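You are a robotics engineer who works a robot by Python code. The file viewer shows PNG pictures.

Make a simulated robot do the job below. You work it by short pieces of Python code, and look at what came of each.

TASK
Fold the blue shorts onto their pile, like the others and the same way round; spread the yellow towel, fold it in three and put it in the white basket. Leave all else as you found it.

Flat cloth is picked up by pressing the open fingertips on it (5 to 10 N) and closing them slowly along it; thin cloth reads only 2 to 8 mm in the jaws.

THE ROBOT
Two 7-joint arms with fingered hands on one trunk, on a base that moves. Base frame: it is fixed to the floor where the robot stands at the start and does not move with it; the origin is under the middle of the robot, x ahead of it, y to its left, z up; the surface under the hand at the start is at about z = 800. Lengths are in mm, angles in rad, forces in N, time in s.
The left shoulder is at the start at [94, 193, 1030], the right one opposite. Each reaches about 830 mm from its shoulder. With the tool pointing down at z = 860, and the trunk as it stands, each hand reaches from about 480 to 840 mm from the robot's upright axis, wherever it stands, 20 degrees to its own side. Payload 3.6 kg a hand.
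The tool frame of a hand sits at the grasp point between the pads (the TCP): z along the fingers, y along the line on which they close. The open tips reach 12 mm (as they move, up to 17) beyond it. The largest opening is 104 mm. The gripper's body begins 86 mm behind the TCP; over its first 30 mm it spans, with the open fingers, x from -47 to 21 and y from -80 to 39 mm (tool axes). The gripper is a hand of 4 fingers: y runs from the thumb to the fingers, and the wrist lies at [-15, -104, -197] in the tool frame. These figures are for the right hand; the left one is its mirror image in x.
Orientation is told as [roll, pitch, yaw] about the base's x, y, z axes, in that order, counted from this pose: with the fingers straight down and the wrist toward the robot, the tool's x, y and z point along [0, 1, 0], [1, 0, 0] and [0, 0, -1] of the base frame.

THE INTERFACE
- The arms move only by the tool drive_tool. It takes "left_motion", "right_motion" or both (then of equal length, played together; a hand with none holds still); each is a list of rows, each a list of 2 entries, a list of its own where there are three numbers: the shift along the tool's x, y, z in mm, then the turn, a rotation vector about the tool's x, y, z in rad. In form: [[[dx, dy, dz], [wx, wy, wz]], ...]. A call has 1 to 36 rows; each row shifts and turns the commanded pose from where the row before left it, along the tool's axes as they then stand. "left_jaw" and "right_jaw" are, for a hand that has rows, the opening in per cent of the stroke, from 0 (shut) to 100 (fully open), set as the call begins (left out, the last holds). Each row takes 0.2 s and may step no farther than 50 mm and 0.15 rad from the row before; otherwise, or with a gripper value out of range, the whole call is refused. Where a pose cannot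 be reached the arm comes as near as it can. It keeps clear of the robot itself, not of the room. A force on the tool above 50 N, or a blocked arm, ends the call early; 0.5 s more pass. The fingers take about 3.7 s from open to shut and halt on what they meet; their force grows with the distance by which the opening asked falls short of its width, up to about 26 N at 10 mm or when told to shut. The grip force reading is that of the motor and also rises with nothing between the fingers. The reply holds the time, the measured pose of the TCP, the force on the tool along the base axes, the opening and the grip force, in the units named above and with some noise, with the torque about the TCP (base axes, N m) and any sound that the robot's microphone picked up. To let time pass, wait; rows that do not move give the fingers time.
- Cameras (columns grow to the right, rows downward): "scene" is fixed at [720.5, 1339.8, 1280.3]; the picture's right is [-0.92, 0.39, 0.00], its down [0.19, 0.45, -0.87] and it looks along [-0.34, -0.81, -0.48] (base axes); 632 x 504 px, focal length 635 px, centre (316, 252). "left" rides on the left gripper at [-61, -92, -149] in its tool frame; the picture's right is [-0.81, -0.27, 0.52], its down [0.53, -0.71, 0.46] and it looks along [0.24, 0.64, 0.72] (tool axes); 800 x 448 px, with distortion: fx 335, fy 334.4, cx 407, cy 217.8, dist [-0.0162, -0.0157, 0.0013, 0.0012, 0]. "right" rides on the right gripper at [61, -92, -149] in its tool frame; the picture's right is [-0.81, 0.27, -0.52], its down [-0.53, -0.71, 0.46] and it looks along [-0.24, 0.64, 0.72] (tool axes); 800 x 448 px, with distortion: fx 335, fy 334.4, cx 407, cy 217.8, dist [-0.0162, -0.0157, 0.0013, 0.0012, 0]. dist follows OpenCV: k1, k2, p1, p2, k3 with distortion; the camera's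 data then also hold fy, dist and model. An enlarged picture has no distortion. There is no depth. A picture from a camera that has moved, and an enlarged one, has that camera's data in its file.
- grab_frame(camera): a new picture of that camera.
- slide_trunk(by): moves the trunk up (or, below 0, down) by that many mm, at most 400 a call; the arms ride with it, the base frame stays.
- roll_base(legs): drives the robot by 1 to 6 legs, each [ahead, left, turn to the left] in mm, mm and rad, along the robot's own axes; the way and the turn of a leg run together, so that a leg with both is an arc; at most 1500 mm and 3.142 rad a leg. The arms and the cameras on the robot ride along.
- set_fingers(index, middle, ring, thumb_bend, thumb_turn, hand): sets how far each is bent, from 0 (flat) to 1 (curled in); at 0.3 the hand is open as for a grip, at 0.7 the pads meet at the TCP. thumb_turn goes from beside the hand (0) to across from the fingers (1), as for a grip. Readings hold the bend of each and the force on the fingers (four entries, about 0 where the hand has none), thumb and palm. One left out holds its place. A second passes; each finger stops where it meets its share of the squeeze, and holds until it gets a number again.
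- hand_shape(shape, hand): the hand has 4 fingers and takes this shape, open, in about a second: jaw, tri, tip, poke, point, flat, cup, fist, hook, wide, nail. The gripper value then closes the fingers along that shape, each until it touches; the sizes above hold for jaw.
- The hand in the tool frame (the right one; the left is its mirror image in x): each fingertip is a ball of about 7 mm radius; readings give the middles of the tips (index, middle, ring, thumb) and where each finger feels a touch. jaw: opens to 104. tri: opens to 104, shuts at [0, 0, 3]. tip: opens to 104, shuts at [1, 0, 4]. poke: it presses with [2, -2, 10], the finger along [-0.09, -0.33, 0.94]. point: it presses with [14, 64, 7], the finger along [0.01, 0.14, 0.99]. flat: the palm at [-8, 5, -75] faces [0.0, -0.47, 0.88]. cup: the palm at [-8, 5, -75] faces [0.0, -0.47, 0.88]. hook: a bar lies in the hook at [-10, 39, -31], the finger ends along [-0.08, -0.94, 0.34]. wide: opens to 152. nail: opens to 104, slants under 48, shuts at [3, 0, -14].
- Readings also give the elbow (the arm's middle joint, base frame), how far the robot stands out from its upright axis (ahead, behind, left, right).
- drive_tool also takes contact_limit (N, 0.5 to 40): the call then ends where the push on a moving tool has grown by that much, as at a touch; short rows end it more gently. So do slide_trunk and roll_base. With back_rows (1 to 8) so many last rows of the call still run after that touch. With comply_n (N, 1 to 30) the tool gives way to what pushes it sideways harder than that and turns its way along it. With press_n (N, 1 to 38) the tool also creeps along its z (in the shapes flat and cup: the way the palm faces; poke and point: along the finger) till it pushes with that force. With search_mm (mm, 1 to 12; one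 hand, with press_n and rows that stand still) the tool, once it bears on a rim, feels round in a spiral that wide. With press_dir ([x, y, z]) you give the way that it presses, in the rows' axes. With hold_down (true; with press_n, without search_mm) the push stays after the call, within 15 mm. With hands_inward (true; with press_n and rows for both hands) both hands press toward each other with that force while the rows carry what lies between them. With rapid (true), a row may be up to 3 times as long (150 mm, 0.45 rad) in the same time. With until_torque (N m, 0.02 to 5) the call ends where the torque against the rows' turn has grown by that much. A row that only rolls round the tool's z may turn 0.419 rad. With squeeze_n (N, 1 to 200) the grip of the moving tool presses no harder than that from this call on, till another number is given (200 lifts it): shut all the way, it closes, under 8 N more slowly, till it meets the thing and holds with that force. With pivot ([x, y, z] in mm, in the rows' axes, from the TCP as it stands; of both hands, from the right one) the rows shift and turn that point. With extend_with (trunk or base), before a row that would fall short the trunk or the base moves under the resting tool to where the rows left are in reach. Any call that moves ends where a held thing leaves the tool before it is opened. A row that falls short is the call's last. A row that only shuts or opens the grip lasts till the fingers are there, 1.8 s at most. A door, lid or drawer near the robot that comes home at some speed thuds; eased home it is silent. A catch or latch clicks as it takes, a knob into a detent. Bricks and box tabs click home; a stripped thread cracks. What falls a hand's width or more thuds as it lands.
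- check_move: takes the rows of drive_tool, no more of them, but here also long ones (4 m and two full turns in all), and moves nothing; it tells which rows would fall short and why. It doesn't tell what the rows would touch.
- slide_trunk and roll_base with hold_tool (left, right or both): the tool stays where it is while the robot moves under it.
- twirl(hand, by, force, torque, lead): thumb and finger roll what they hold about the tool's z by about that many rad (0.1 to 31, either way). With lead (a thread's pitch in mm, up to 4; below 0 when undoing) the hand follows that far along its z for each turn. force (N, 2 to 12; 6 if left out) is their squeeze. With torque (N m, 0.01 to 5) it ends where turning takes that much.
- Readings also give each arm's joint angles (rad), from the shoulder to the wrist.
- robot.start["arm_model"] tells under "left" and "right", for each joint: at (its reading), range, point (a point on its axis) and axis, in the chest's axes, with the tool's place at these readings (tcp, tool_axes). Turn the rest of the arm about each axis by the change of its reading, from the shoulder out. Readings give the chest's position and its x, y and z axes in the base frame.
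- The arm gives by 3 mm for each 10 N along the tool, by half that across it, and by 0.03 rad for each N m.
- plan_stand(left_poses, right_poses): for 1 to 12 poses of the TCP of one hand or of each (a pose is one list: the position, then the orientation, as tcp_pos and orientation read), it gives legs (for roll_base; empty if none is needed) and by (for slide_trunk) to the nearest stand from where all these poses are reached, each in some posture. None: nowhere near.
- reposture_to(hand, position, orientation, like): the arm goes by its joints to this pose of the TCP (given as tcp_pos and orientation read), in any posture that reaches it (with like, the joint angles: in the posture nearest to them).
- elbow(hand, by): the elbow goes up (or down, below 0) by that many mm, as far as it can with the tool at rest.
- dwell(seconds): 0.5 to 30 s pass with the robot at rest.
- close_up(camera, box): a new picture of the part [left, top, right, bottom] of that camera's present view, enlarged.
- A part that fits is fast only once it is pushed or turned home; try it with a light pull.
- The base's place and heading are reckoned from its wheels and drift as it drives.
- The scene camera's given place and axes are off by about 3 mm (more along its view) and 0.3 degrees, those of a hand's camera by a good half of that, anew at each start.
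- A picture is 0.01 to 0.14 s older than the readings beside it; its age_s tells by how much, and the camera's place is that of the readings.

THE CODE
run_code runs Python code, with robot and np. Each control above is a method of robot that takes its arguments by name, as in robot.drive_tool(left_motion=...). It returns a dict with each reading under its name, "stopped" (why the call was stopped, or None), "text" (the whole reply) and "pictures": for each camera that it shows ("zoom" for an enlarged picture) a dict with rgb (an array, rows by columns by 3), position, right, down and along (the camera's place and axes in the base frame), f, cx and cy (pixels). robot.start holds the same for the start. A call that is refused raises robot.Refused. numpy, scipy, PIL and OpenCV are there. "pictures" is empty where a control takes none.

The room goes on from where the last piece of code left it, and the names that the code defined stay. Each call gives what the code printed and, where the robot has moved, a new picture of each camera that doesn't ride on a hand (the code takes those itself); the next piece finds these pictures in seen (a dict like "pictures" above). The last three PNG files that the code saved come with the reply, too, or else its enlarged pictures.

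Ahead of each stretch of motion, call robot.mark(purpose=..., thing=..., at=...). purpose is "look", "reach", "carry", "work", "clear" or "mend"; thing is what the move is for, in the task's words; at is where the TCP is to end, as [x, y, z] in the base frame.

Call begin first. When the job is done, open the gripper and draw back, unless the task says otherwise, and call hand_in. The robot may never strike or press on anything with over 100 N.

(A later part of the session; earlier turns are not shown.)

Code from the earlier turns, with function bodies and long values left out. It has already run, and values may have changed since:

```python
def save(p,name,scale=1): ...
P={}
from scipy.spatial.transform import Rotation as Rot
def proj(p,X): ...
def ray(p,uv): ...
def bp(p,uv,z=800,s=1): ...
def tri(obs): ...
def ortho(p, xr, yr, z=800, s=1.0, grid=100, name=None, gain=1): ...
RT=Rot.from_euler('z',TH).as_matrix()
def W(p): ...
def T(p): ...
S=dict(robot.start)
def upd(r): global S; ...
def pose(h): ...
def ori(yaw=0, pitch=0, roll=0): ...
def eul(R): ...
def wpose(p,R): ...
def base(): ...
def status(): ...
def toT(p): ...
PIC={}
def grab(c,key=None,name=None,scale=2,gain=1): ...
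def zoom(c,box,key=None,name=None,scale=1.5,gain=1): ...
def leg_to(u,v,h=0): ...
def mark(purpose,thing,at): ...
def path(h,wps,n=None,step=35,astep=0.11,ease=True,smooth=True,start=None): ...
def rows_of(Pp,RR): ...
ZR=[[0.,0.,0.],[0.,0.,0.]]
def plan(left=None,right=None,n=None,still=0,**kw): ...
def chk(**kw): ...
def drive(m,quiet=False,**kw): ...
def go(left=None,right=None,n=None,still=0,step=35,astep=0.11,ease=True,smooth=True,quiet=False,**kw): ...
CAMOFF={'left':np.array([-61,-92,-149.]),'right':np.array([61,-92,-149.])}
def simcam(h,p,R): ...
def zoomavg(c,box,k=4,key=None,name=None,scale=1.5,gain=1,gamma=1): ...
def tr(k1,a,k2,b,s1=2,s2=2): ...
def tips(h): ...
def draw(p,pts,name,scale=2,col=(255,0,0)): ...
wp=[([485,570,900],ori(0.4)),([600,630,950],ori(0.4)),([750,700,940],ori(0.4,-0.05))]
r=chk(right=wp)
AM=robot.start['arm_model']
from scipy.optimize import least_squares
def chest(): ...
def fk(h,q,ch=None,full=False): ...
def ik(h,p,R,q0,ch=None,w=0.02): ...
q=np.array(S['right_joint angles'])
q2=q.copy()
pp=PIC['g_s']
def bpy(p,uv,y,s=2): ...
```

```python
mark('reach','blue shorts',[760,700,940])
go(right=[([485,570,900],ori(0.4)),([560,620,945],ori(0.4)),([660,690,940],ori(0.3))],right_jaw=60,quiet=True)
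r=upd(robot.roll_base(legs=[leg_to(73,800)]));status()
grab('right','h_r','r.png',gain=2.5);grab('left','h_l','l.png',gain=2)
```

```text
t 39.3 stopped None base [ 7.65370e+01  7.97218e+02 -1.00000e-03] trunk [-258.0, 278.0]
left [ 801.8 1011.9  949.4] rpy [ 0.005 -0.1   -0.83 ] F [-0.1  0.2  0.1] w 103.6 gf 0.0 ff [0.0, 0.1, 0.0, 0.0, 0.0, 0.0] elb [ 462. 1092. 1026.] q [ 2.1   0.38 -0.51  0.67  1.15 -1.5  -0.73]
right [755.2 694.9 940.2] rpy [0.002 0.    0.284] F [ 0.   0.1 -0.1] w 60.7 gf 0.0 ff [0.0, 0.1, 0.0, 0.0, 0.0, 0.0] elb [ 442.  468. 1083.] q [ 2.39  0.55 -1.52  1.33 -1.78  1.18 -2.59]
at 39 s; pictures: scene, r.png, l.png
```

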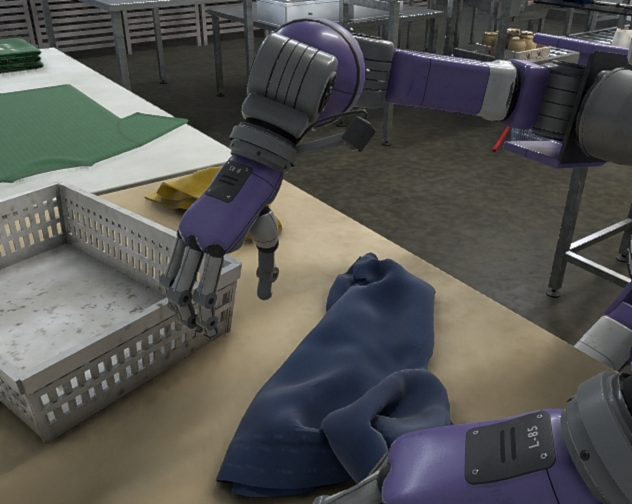

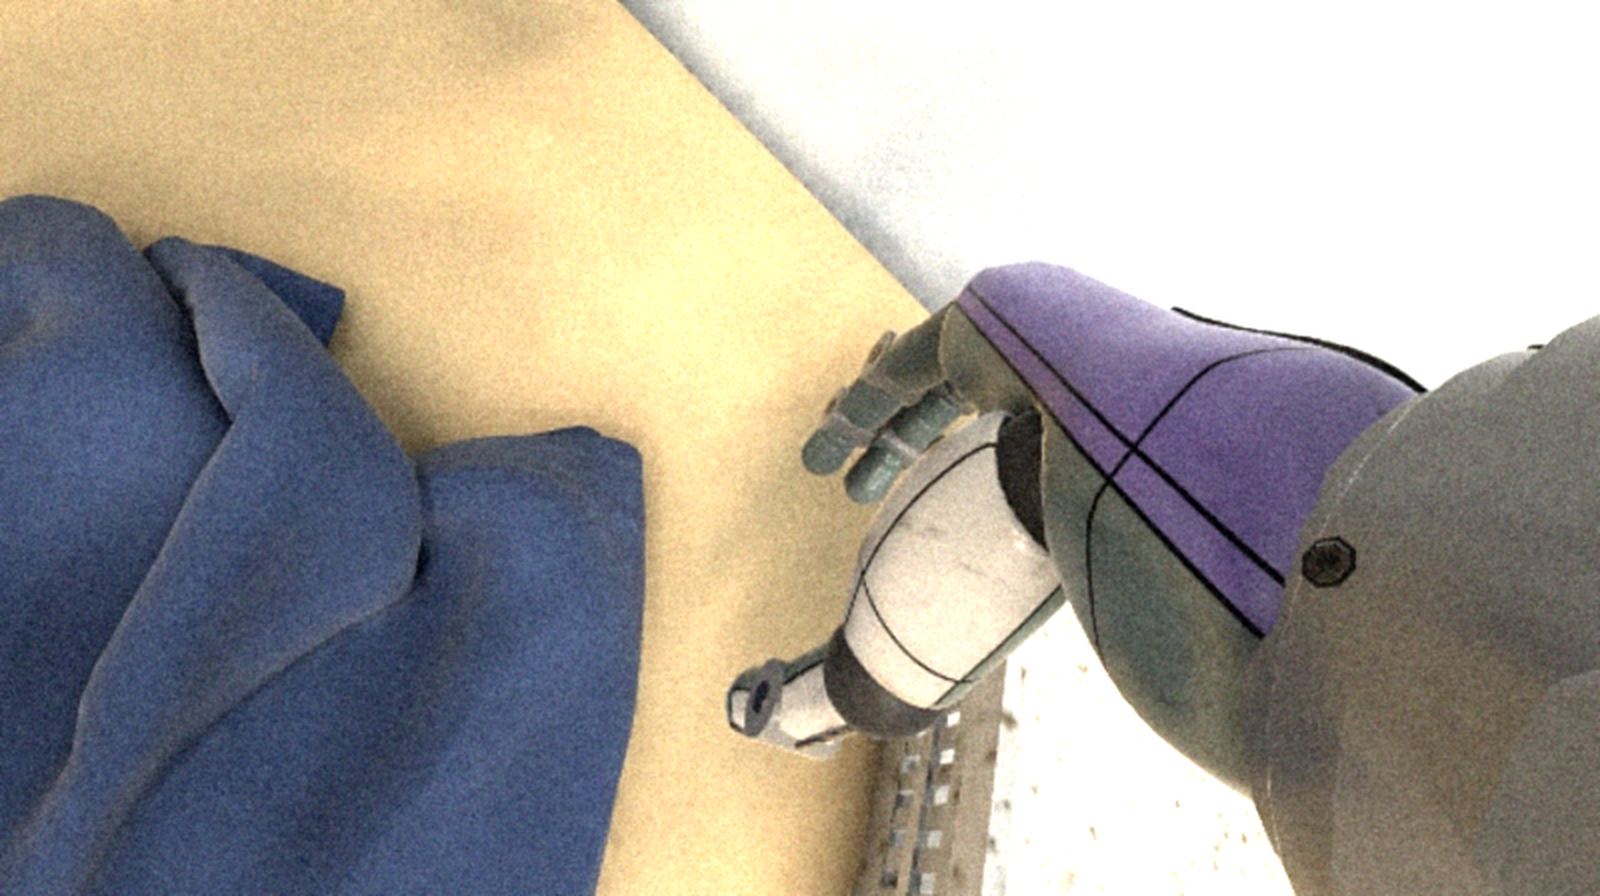

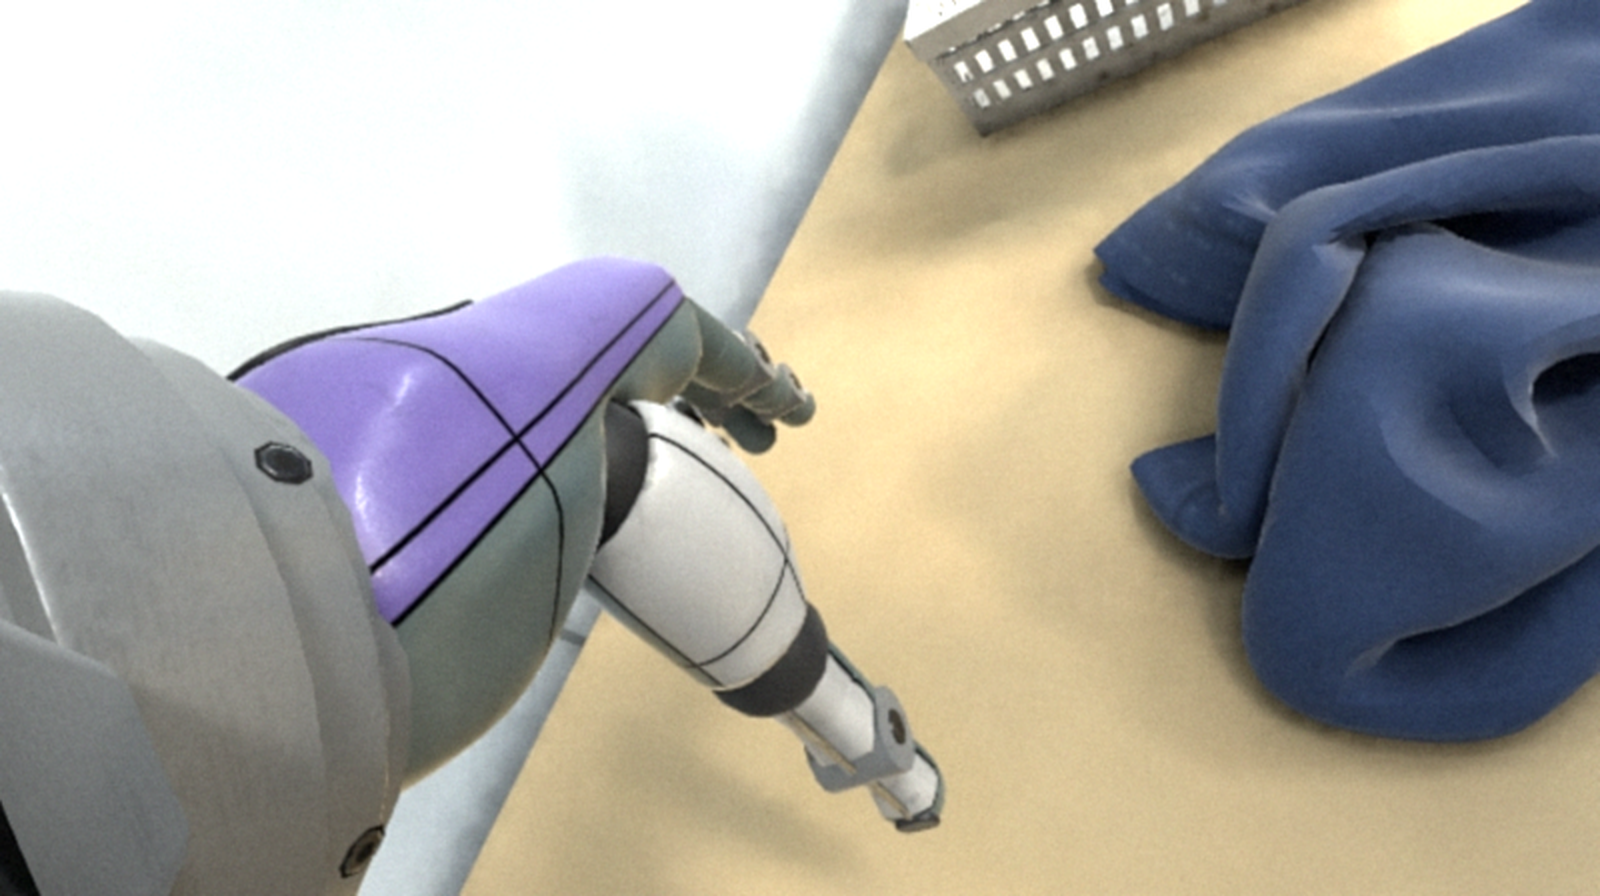

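```python
print('upper',tr('h_r',(641,452),'h_l',(1095,249)),'lower',tr('h_r',(600,430),'h_l',(1100,281)),'e',tr('h_r',(345,290),'h_l',(1131,467)),'ridge',tr('h_r',(420,540),'h_l',(1300,200)))
p=zoomavg('left',[530,80,700,300],key='h_lz',name='z1.png',scale=2,gain=3)
q=zoomavg('right',[50,90,350,330],key='h_rz',gain=3.2,k=6)
ortho(p,(680,880),(700,1000),z=810,s=4,grid=25,name='o1.png')
ortho(q,(680,880),(700,1000),z=810,s=4,grid=25,name='o2.png')
```

```text
upper ([822.0, 763.0, 812.0], 0.6) lower ([817.0, 784.0, 809.0], 1.1) e ([777.0, 898.0, 810.0], 0.3) ridge ([720.0, 783.0, 845.0], 2.5)
at 39 s; pictures: z1.png, o1.png, o2.png
```

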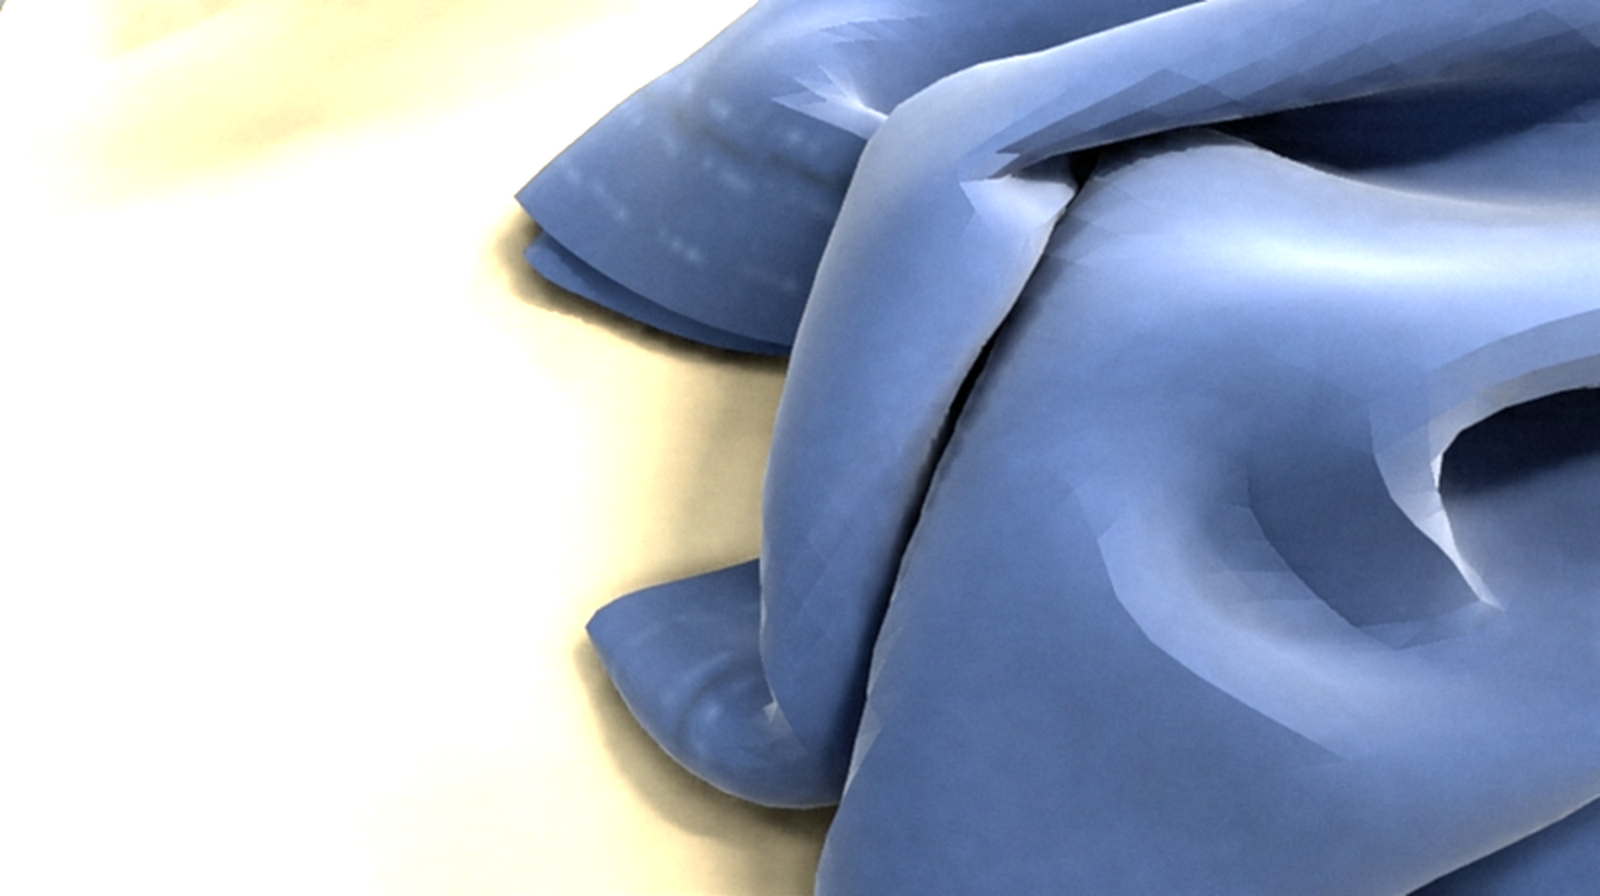

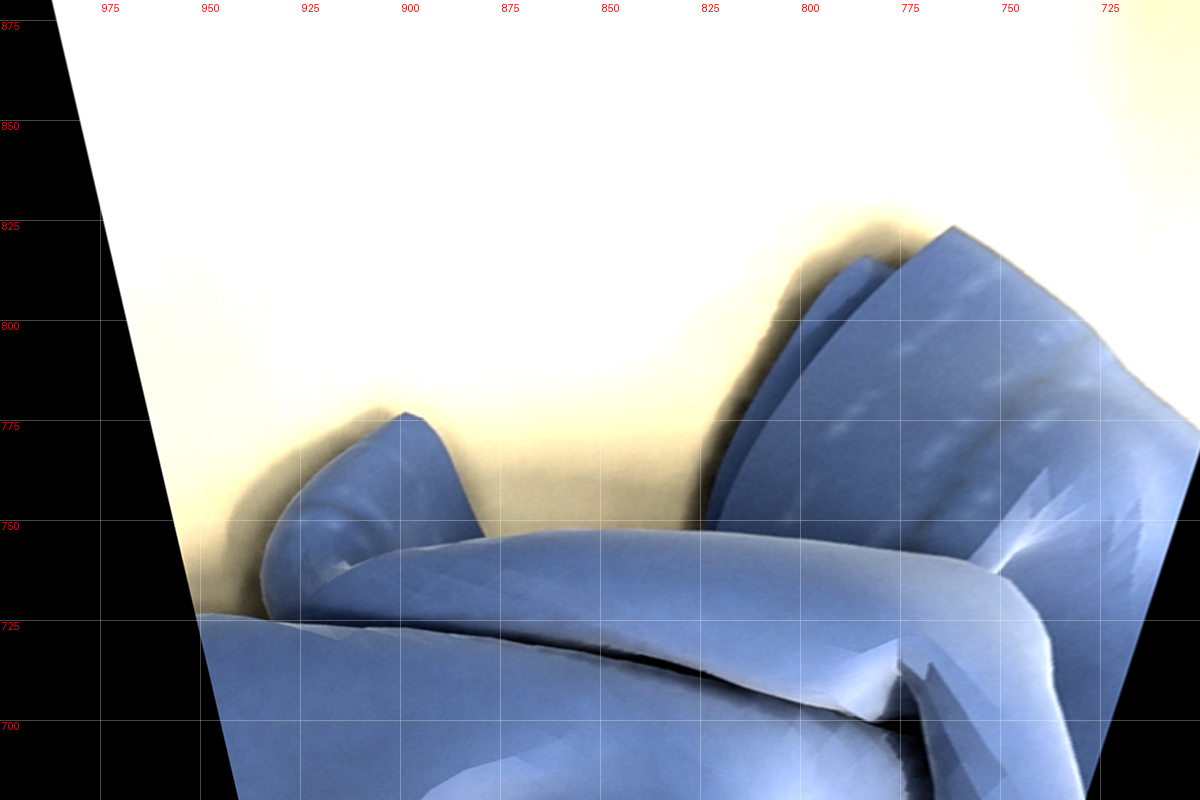

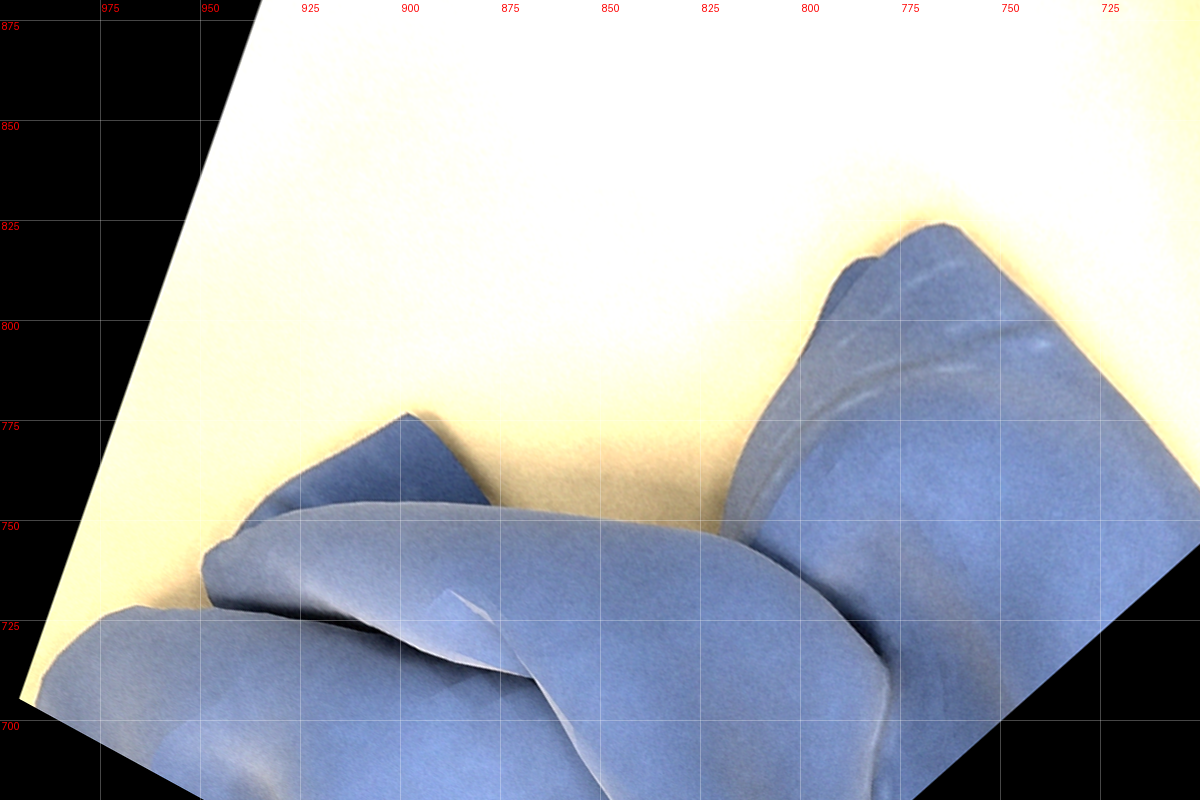

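```python
def nullscan(h,p,R,ch=None,flip=False):
    q=np.array(S[h+'_joint angles'],float)
    if flip: q[4]+=np.pi*(1 if q[4]<0 else -1);q[5]*=-1;q[6]+=np.pi*(1 if q[6]<0 else -1)
    for q3 in (-2.2,-1.8,-1.4,-1.0,-0.6,-0.2):
        lo,hi=np.array(AM[h]['range']).T;lo=lo.copy();hi=hi.copy();lo[6]-=1.5;hi[6]+=1.5
        def f(x):
            pp,RR=fk(h,x,ch);return np.concatenate([(pp-p)/100,3*Rot.from_matrix(RR@R.T).as_rotvec(),[x[2]-q3]])
        s=least_squares(f,np.clip(q,lo+.01,hi-.01),bounds=(lo,hi))
        print(np.round(s.x,2),round(s.cost,4),np.round(fk(h,s.x,ch,True)[2][3]))
nullscan('right',np.array([805,750,808]),ori(0.9))
print()
nullscan('right',np.array([805,750,808]),ori(0.9),flip=True)
chk(right=[([805,750,880],ori(0.9)),([805,750,808],ori(0.9))]);
```

```text
[ 2.33  0.14 -2.2   0.61 -0.55  0.83 -3.9 ] 0.0 [ 477.  583. 1053.]
[ 2.23  0.19 -1.8   0.61 -1.    0.91 -3.79] 0.0 [ 477.  573. 1031.]
[ 2.11  0.2  -1.4   0.61 -1.41  1.03 -3.73] 0.0 [ 476.  572. 1007.]
[ 2.    0.15 -1.    0.61 -1.78  1.15 -3.74] 0.0 [474. 581. 984.]
[ 1.92  0.07 -0.6   0.61 -2.15  1.26 -3.79] 0.0 [471. 598. 966.]
[ 1.87 -0.04 -0.2   0.61 -2.52  1.36 -3.88] 0.0 [469. 622. 957.]

[ 2.33  0.14 -2.2   0.61  2.6  -0.83 -0.76] 0.0 [ 477.  583. 1053.]
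[ 2.23  0.19 -1.8   0.61  2.14 -0.91 -0.64] 0.0 [ 477.  573. 1031.]
[ 2.11  0.19 -1.4   0.61  1.74 -1.03 -0.59] 0.0 [ 476.  572. 1007.]
[ 2.01  0.15 -1.    0.61  1.36 -1.15 -0.59] 0.0 [474. 581. 984.]
[ 1.92  0.07 -0.6   0.61  0.99 -1.26 -0.65] 0.0 [471. 598. 966.]
[ 1.87 -0.04 -0.2   0.61  0.62 -1.36 -0.74] 0.0 [469. 622. 957.]
10 rows: right hand would fall short: row 4, 5, 6, 7 (row 4: joint 7 at its end (1 is at the shoulder); short by 12.0 mm and 0.07 rad; another posture of the arm reaches the last pose; with extend_with the robot looks for a place from which the rows are in reach)
right fingertips at the last pose, as now bent (base frame): [[636.0, 942.0, 804.0], [651.0, 935.0, 804.0], [666.0, 928.0, 807.0], [608.0, 871.0, 805.0]]
at 39 s; pictures: scene
```

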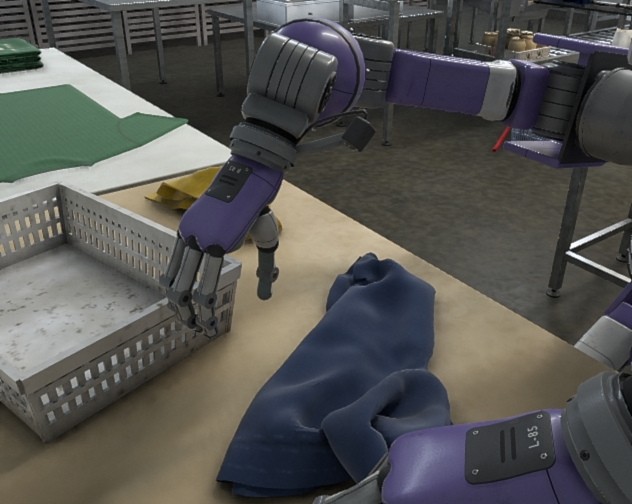

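```python
ph=np.array([795,742,950]);Rh=ori(0.85)
q0=np.array(S['right_joint angles']);q2=q0.copy();q2[4]+=np.pi;q2[5]*=-1;q2[6]+=np.pi
q1,e,a=ik('right',ph,Rh,q2);print(np.round(q1,2),e,a)
for t in np.linspace(0,1,11):
    p,R,pts=fk('right',q0+(q1-q0)*t,full=True);print(np.round(p),np.round(p+R@CAMOFF['right']),np.round(pts[5]))
```

```text
[ 2.32  0.22 -1.29  0.67  1.66 -1.25 -0.42] 0.07914280247552742 0.00021252786218422276
[755. 695. 940.] [ 650.  727. 1090.] [ 659.  651. 1138.]
[749. 788. 983.] [ 665.  742. 1142.] [ 669.  652. 1142.]
[ 755.  846. 1064.] [ 690.  729. 1193.] [ 678.  652. 1146.]
[ 782.  855. 1155.] [ 724.  693. 1222.] [ 687.  653. 1150.]
[ 828.  819. 1223.] [ 758.  647. 1218.] [ 695.  653. 1152.]
[ 881.  754. 1244.] [ 779.  612. 1183.] [ 703.  654. 1154.]
[ 925.  689. 1211.] [ 782.  602. 1131.] [ 711.  654. 1154.]
[ 941.  650. 1136.] [ 766.  617. 1086.] [ 718.  654. 1154.]
[ 923.  650. 1048.] [ 738.  651. 1063.] [ 725.  654. 1153.]
[870. 687. 978.] [ 709.  688. 1069.] [ 731.  654. 1151.]
[795. 742. 950.] [ 688.  713. 1099.] [ 737.  654. 1147.]
at 39 s; pictures: none, as the robot has not moved
```

```python
def repost(h,p,R,like=None):
    w=wpose(p,R); kw={} if like is None else {'like':[float(x) for x in like]}
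    r=upd(robot.reposture_to(hand=h,position=w[:3],orientation=w[3:],**kw)); status(); return r
mark('reach','blue shorts',ph)
try:
    r=repost('right',ph,Rh,q1); print(r['text'][:300])
    grab('right','i_r','r.png',gain=2.5)
except robot.Refused as e: print('refused',e)
```

```text
t 44.6 stopped None base [ 7.68510e+01  7.97251e+02 -1.00000e-03] trunk [-258.0, 278.0]
left [ 802.5 1011.8  949.2] rpy [ 0.005 -0.1   -0.83 ] F [0.1 0.1 0.1] w 103.6 gf 0.2 ff [0.1, 0.0, 0.1, 0.1, 0.0, 0.1] elb [ 462. 1092. 1026.] q [ 2.1   0.38 -0.51  0.67  1.15 -1.5  -0.73]
right [795.2 741.6 950. ] rpy [-0.004  0.     0.848] F [ 0.1 -0.  -0.2] w 60.7 gf 0.0 ff [0.1, 0.1, 0.1, 0.0, 0.1, 0.1] elb [ 474.  563. 1067.] q [ 2.29  0.22 -1.19  0.68  1.56 -1.28 -0.41]
t: 44.6
left_tcp_pos: [565.8, 1160.8, 949.2]
left_orientation: [0.005, -0.1, -0.613]
left_ft_force: [0.1, 0.1, 0.1]
left_torque: [0.0, 0.02, -0.01]
left_grip_width: 103.6
left_gripper_force: 0.2
left_shape: jaw
left_bend: [0.3, 0.3, 0.3, 0.3, 0.97]
left_finger forces: [0.1, 0.0, 0.1, 0.1, 0.0, 0.1]
at 45 s; pictures: scene, r.png
```

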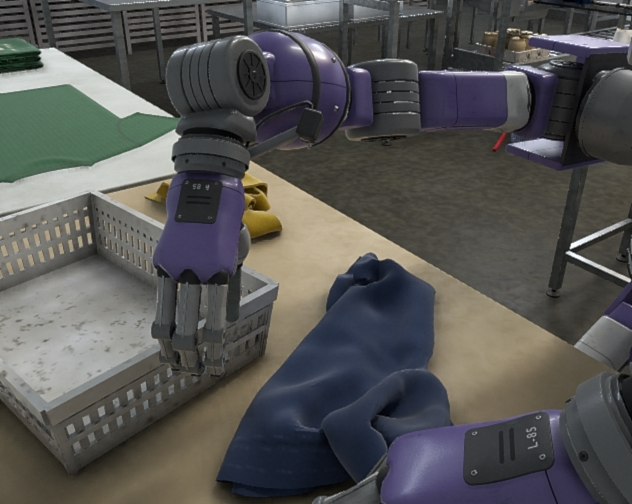

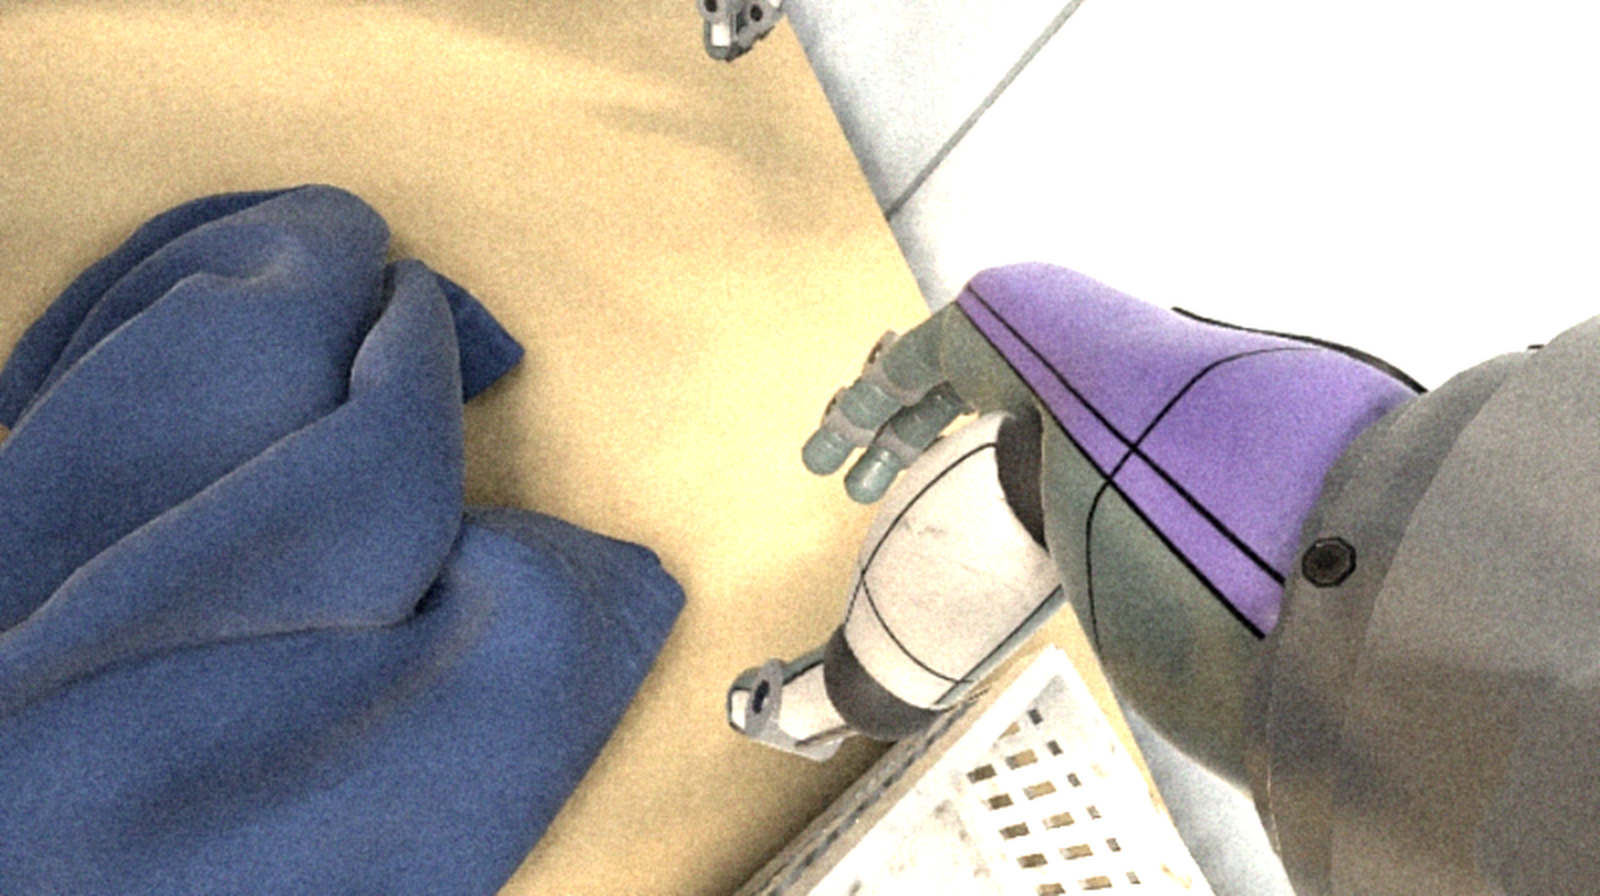

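```python
print(r['text'])
sc=grab('scene','i_s','s.png')
s0=PIC['start_scene']
for n,a,b,z in [('rim near right',(60,184),(92,193),897),('rim near left',(241,262),(279,283),897),('rim far left',(22,385),(45,412),897),('foot near left',(229,332),(264,357),795),('foot far left',(46,441),(72,473),795)]:
    A=bp(s0,a,z);B=bp(sc,b,z);print(n,np.round(A),np.round(B),np.round(B-A))
```

```text
t: 44.6
left_tcp_pos: [565.8, 1160.8, 949.2]
left_orientation: [0.005, -0.1, -0.613]
left_ft_force: [0.1, 0.1, 0.1]
left_torque: [0.0, 0.02, -0.01]
left_grip_width: 103.6
left_gripper_force: 0.2
left_shape: jaw
left_bend: [0.3, 0.3, 0.3, 0.3, 0.97]
left_finger forces: [0.1, 0.0, 0.1, 0.1, 0.0, 0.1]
left_fingertips: [[-6.7, 57.9, 2.9], [11.2, 58.6, 4.3], [28.3, 60.3, 0.3], [0.2, -59.1, 1.6]]
left_joint angles: [2.105, 0.382, -0.513, 0.667, 1.152, -1.496, -0.733]
left_elbow: [216.0, 1166.0, 1026.0]
right_tcp_pos: [616.9, 895.4, 950.0]
right_orientation: [-0.004, 0.0, 1.065]
right_ft_force: [0.1, 0.0, -0.2]
right_torque: [0.0, 0.01, 0.0]
right_grip_width: 60.7
right_gripper_force: 0.0
right_shape: jaw
right_bend: [0.46, 0.46, 0.46, 0.49, 1.0]
right_finger forces: [0.1, 0.1, 0.1, 0.0, 0.1, 0.1]
right_fingertips: [[5.9, 37.8, 3.9], [-11.1, 37.8, 4.0], [-26.7, 37.5, 1.3], [-0.2, -38.6, 2.7]]
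right_joint angles: [2.288, 0.218, -1.194, 0.677, 1.56, -1.285, -0.414]
right_elbow: [342.0, 652.0, 1067.0]
trunk travel left (down, up): [-258.0, 278.0]
robot x, y, heading: [-96.6, 795.1, 0.216]
stands out: [800.0, 290.0, 400.0, 310.0]
chest position: [-25.6, 810.9, 1042.4]
chest axes: [[0.7868, 0.1727, -0.5925], [-0.2143, 0.9768, 0.0001], [0.5788, 0.1269, 0.8055]]
rim near right [786. 183. 897.] [757. 246. 897.] [-29.  63.   0.]
rim near left [678. 557. 897.] [667. 624. 897.] [-11.  68.   0.]
rim far left [951. 637. 897.] [943. 685. 897.] [-7. 48.  0.]
foot near left [697. 547. 795.] [687. 617. 795.] [-10.  70.   0.]
foot far left [941. 605. 795.] [932. 662. 795.] [-9. 58.  0.]
at 45 s; pictures: s.png
```

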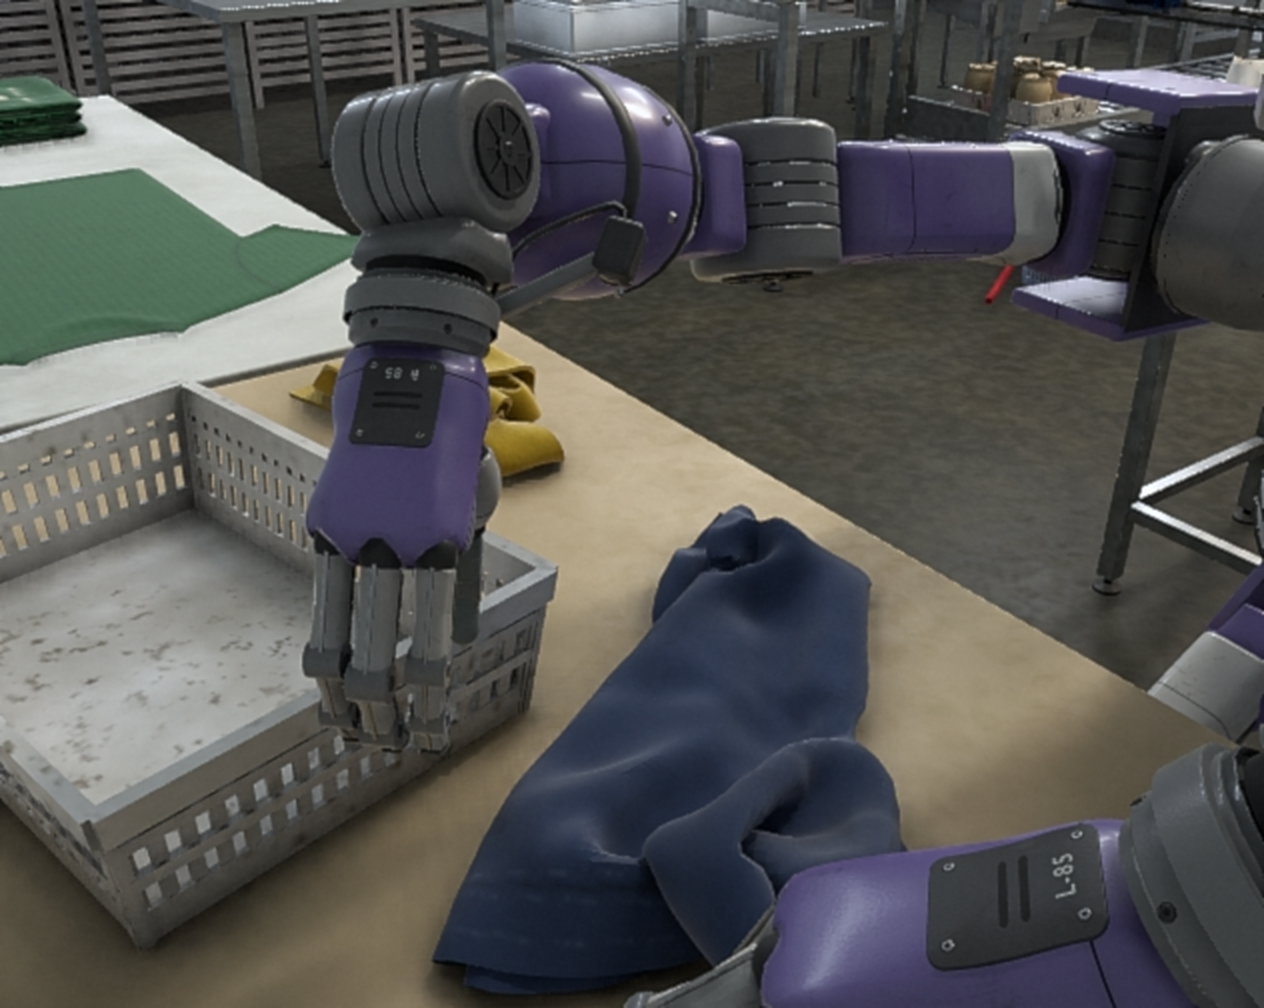

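```python
Rp=ori(0.26)
wp=[([745,715,915],ori(0.4)),([734,698,868],Rp)]
r=chk(right=wp+[([755,618,868],Rp)])
if 'every row' in r['text']:
    mark('mend','white basket',[755,618,868])
    go(right=wp,step=25,quiet=True)
    go(right=[([753,624,868],Rp)],step=10,contact_limit=12)
    sc=grab('scene','j_s','s.png')
```

```text
10 rows: every row is in reach
right fingertips at the last pose, as now bent (base frame): [[635.0, 790.0, 864.0], [643.0, 774.0, 864.0], [650.0, 760.0, 867.0], [569.0, 749.0, 865.0]]
t 50.2 stopped None base [ 7.6949e+01  7.9723e+02 -1.0000e-03] trunk [-258.0, 278.0]
left [ 802.5 1011.9  949.3] rpy [ 0.005 -0.1   -0.83 ] F [0.2 0.1 0. ] w 103.6 gf 0.1 ff [0.1, 0.0, 0.1, 0.0, 0.0, 0.1] elb [ 462. 1092. 1026.] q [ 2.1   0.38 -0.51  0.67  1.15 -1.5  -0.73]
right [753.6 623.4 868.5] rpy [-0.002  0.007  0.265] F [-0.   0.4 -0.2] w 61.4 gf 0.1 ff [0.0, 0.1, 0.3, 0.0, 0.0, 0.1] elb [ 420.  422. 1028.] q [ 2.18  0.71 -1.41  1.42  1.25 -1.13  0.48]
at 50 s; pictures: scene, s.png
```

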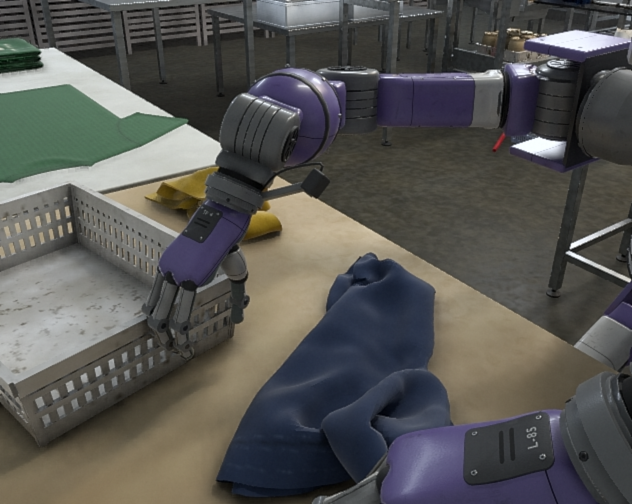

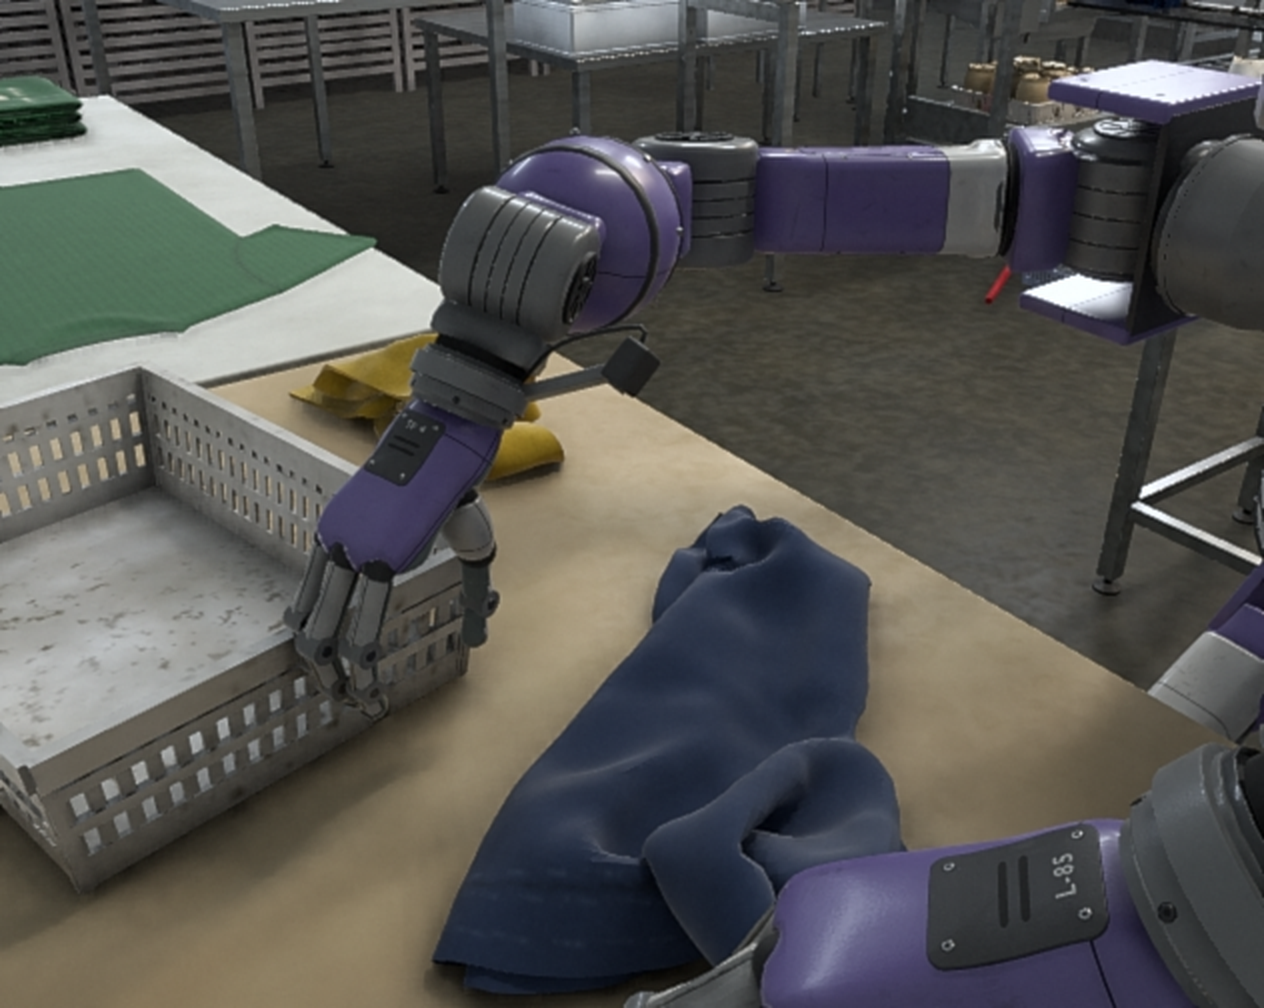

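```python
for n,a,b,z in [('rim near right',(60,184),(70.5,184),897),('foot near left',(229,332),(232,337),795),('foot far left',(46,441),(40,445),795)]:
    A=bp(s0,a,z);B=bp(sc,b,z);print(n,np.round(A),np.round(B),np.round(B-A))
Rg=ori(0.85)
g=np.array([804,749,812.])
wp=[([770,690,885],ori(0.5)),(g+[0,0,45],Rg)]
r=chk(right=wp+[(g,Rg)])
if 'every row' in r['text']:
    mark('reach','blue shorts',g)
    go(right=wp,right_jaw=45,step=25)
    p=zoomavg('right',[230,170,480,400],key='k_rz',gain=3)
    draw(p,[g+Rg@np.array(t) for t in S['right_fingertips']],'z1.png')
```

```text
rim near right [786. 183. 897.] [773. 192. 897.] [-13.   9.   0.]
foot near left [697. 547. 795.] [699. 559. 795.] [ 2. 12.  0.]
foot far left [941. 605. 795.] [948. 607. 795.] [6. 2. 0.]
9 rows: every row is in reach
right fingertips at the last pose, as now bent (base frame): [[637.0, 941.0, 808.0], [652.0, 933.0, 808.0], [667.0, 926.0, 811.0], [605.0, 871.0, 809.0]]
t 52.2 stopped None base [ 7.68510e+01  7.97251e+02 -1.00000e-03] trunk [-258.0, 278.0]
left [ 802.5 1012.1  949.1] rpy [ 0.005 -0.1   -0.83 ] F [ 0.3  0.2 -0.1] w 103.6 gf 0.0 ff [0.1, 0.0, 0.1, 0.1, 0.0, 0.1] elb [ 462. 1092. 1026.] q [ 2.1   0.38 -0.51  0.67  1.15 -1.5  -0.73]
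right [803.9 749.5 856.7] rpy [0.002 0.002 0.851] F [-0.3  0.2  0.1] w 47.4 gf 0.1 ff [0.0, 0.1, 0.1, 0.0, 0.0, 0.0] elb [ 476.  565. 1021.] q [ 2.14  0.22 -1.25  0.69  1.56 -1.13 -0.45]
at 52 s; pictures: scene, z1.png
```

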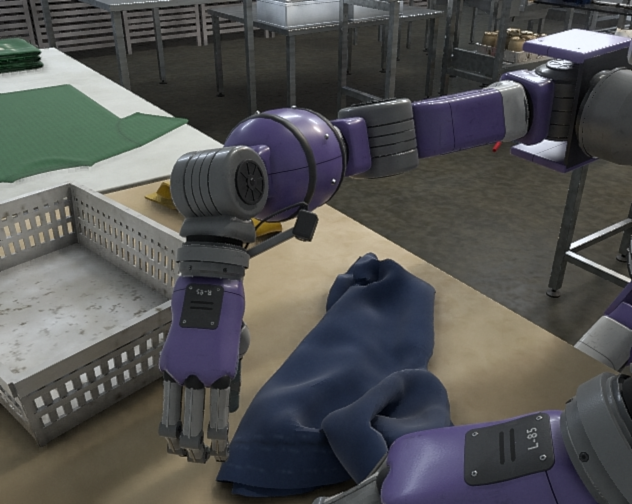

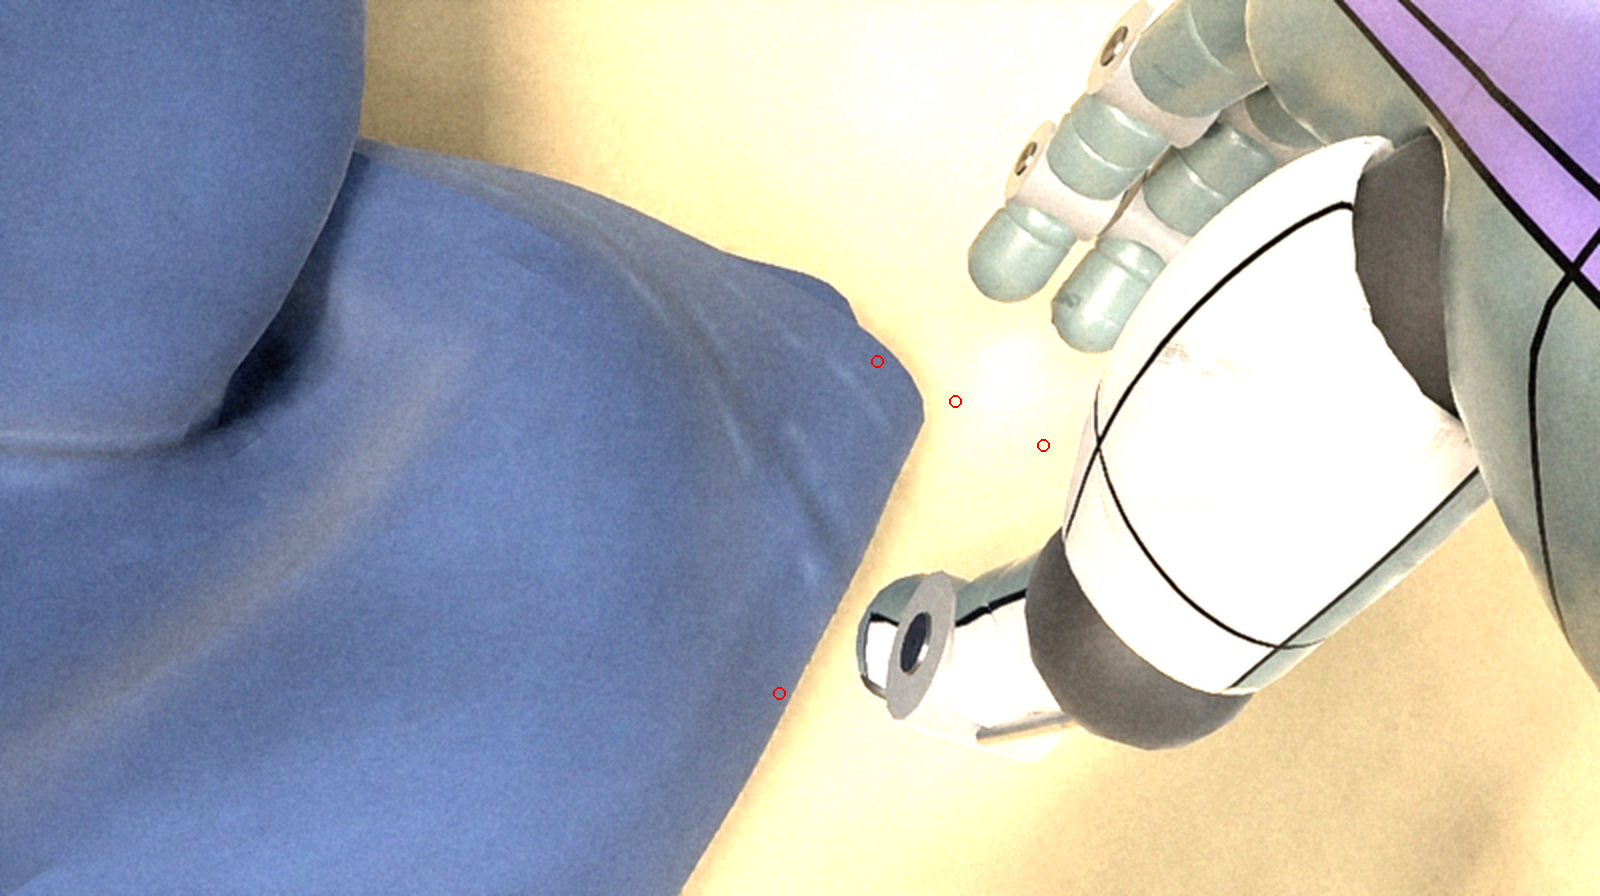

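```python
Rg=ori(0.62)
go(right=[([801,750,820],Rg)],quiet=True)
go(right=[([801,750,800],Rg)],step=4,contact_limit=4,ease=False)
drive({'right_motion':[ZR]*3},right_jaw=0,press_n=4)
print(S['right_fingertips'])
grab('right','l_r','r.png',gain=2.5);grab('left','l_l','l.png',gain=2)
```

```text
["stopped in row 5 (right hand): the force on the tool changed by as much as was asked; the commanded pose now lies on the row's line, as far along as the tool got"]
t 54.9 stopped stopped in row 5 (right hand): the force on the tool changed by as much as was asked; the commanded pose now lies on the row's line, as far along as the tool got base [ 7.68510e+01  7.97251e+02 -1.00000e-03] trunk [-259.0, 278.0]
left [ 802.2 1011.9  949.3] rpy [ 0.005 -0.1   -0.83 ] F [0.1 0.2 0.1] w 103.6 gf 0.1 ff [0.1, 0.0, 0.0, 0.0, 0.0, 0.0] elb [ 462. 1093. 1026.] q [ 2.1   0.38 -0.51  0.67  1.15 -1.5  -0.73]
right [801.5 750.6 814.4] rpy [-0.002 -0.005  0.619] F [0.4 0.2 2. ] w 46.6 gf 0.0 ff [0.1, 0.0, 0.0, 0.1, 0.0, 0.0] elb [ 470.  539. 1001.] q [ 2.09  0.3  -1.38  0.92  1.4  -0.98 -0.03]
t 57.6 stopped None base [ 7.6949e+01  7.9723e+02 -1.0000e-03] trunk [-259.0, 278.0]
left [ 802.  1011.9  949.6] rpy [ 0.005 -0.1   -0.83 ] F [0.2 0.1 0. ] w 103.6 gf 0.1 ff [0.1, 0.0, 0.0, 0.0, 0.0, 0.0] elb [ 462. 1092. 1026.] q [ 2.1   0.38 -0.51  0.67  1.15 -1.5  -0.73]
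right [801.3 750.7 815.4] rpy [-0.002 -0.009  0.619] F [-1.  -0.4  5. ] w 0.0 gf 25.7 ff [0.0, 0.1, 0.0, 0.1, 0.1, 0.0] elb [ 470.  538. 1001.] q [ 2.09  0.3  -1.38  0.92  1.4  -0.97 -0.02]
[[6.8, 3.0, 4.6], [-9.0, -2.1, 2.2], [-26.5, -1.2, 0.4], [0.1, -11.4, 3.1]]
at 58 s; pictures: scene, r.png, l.png
```

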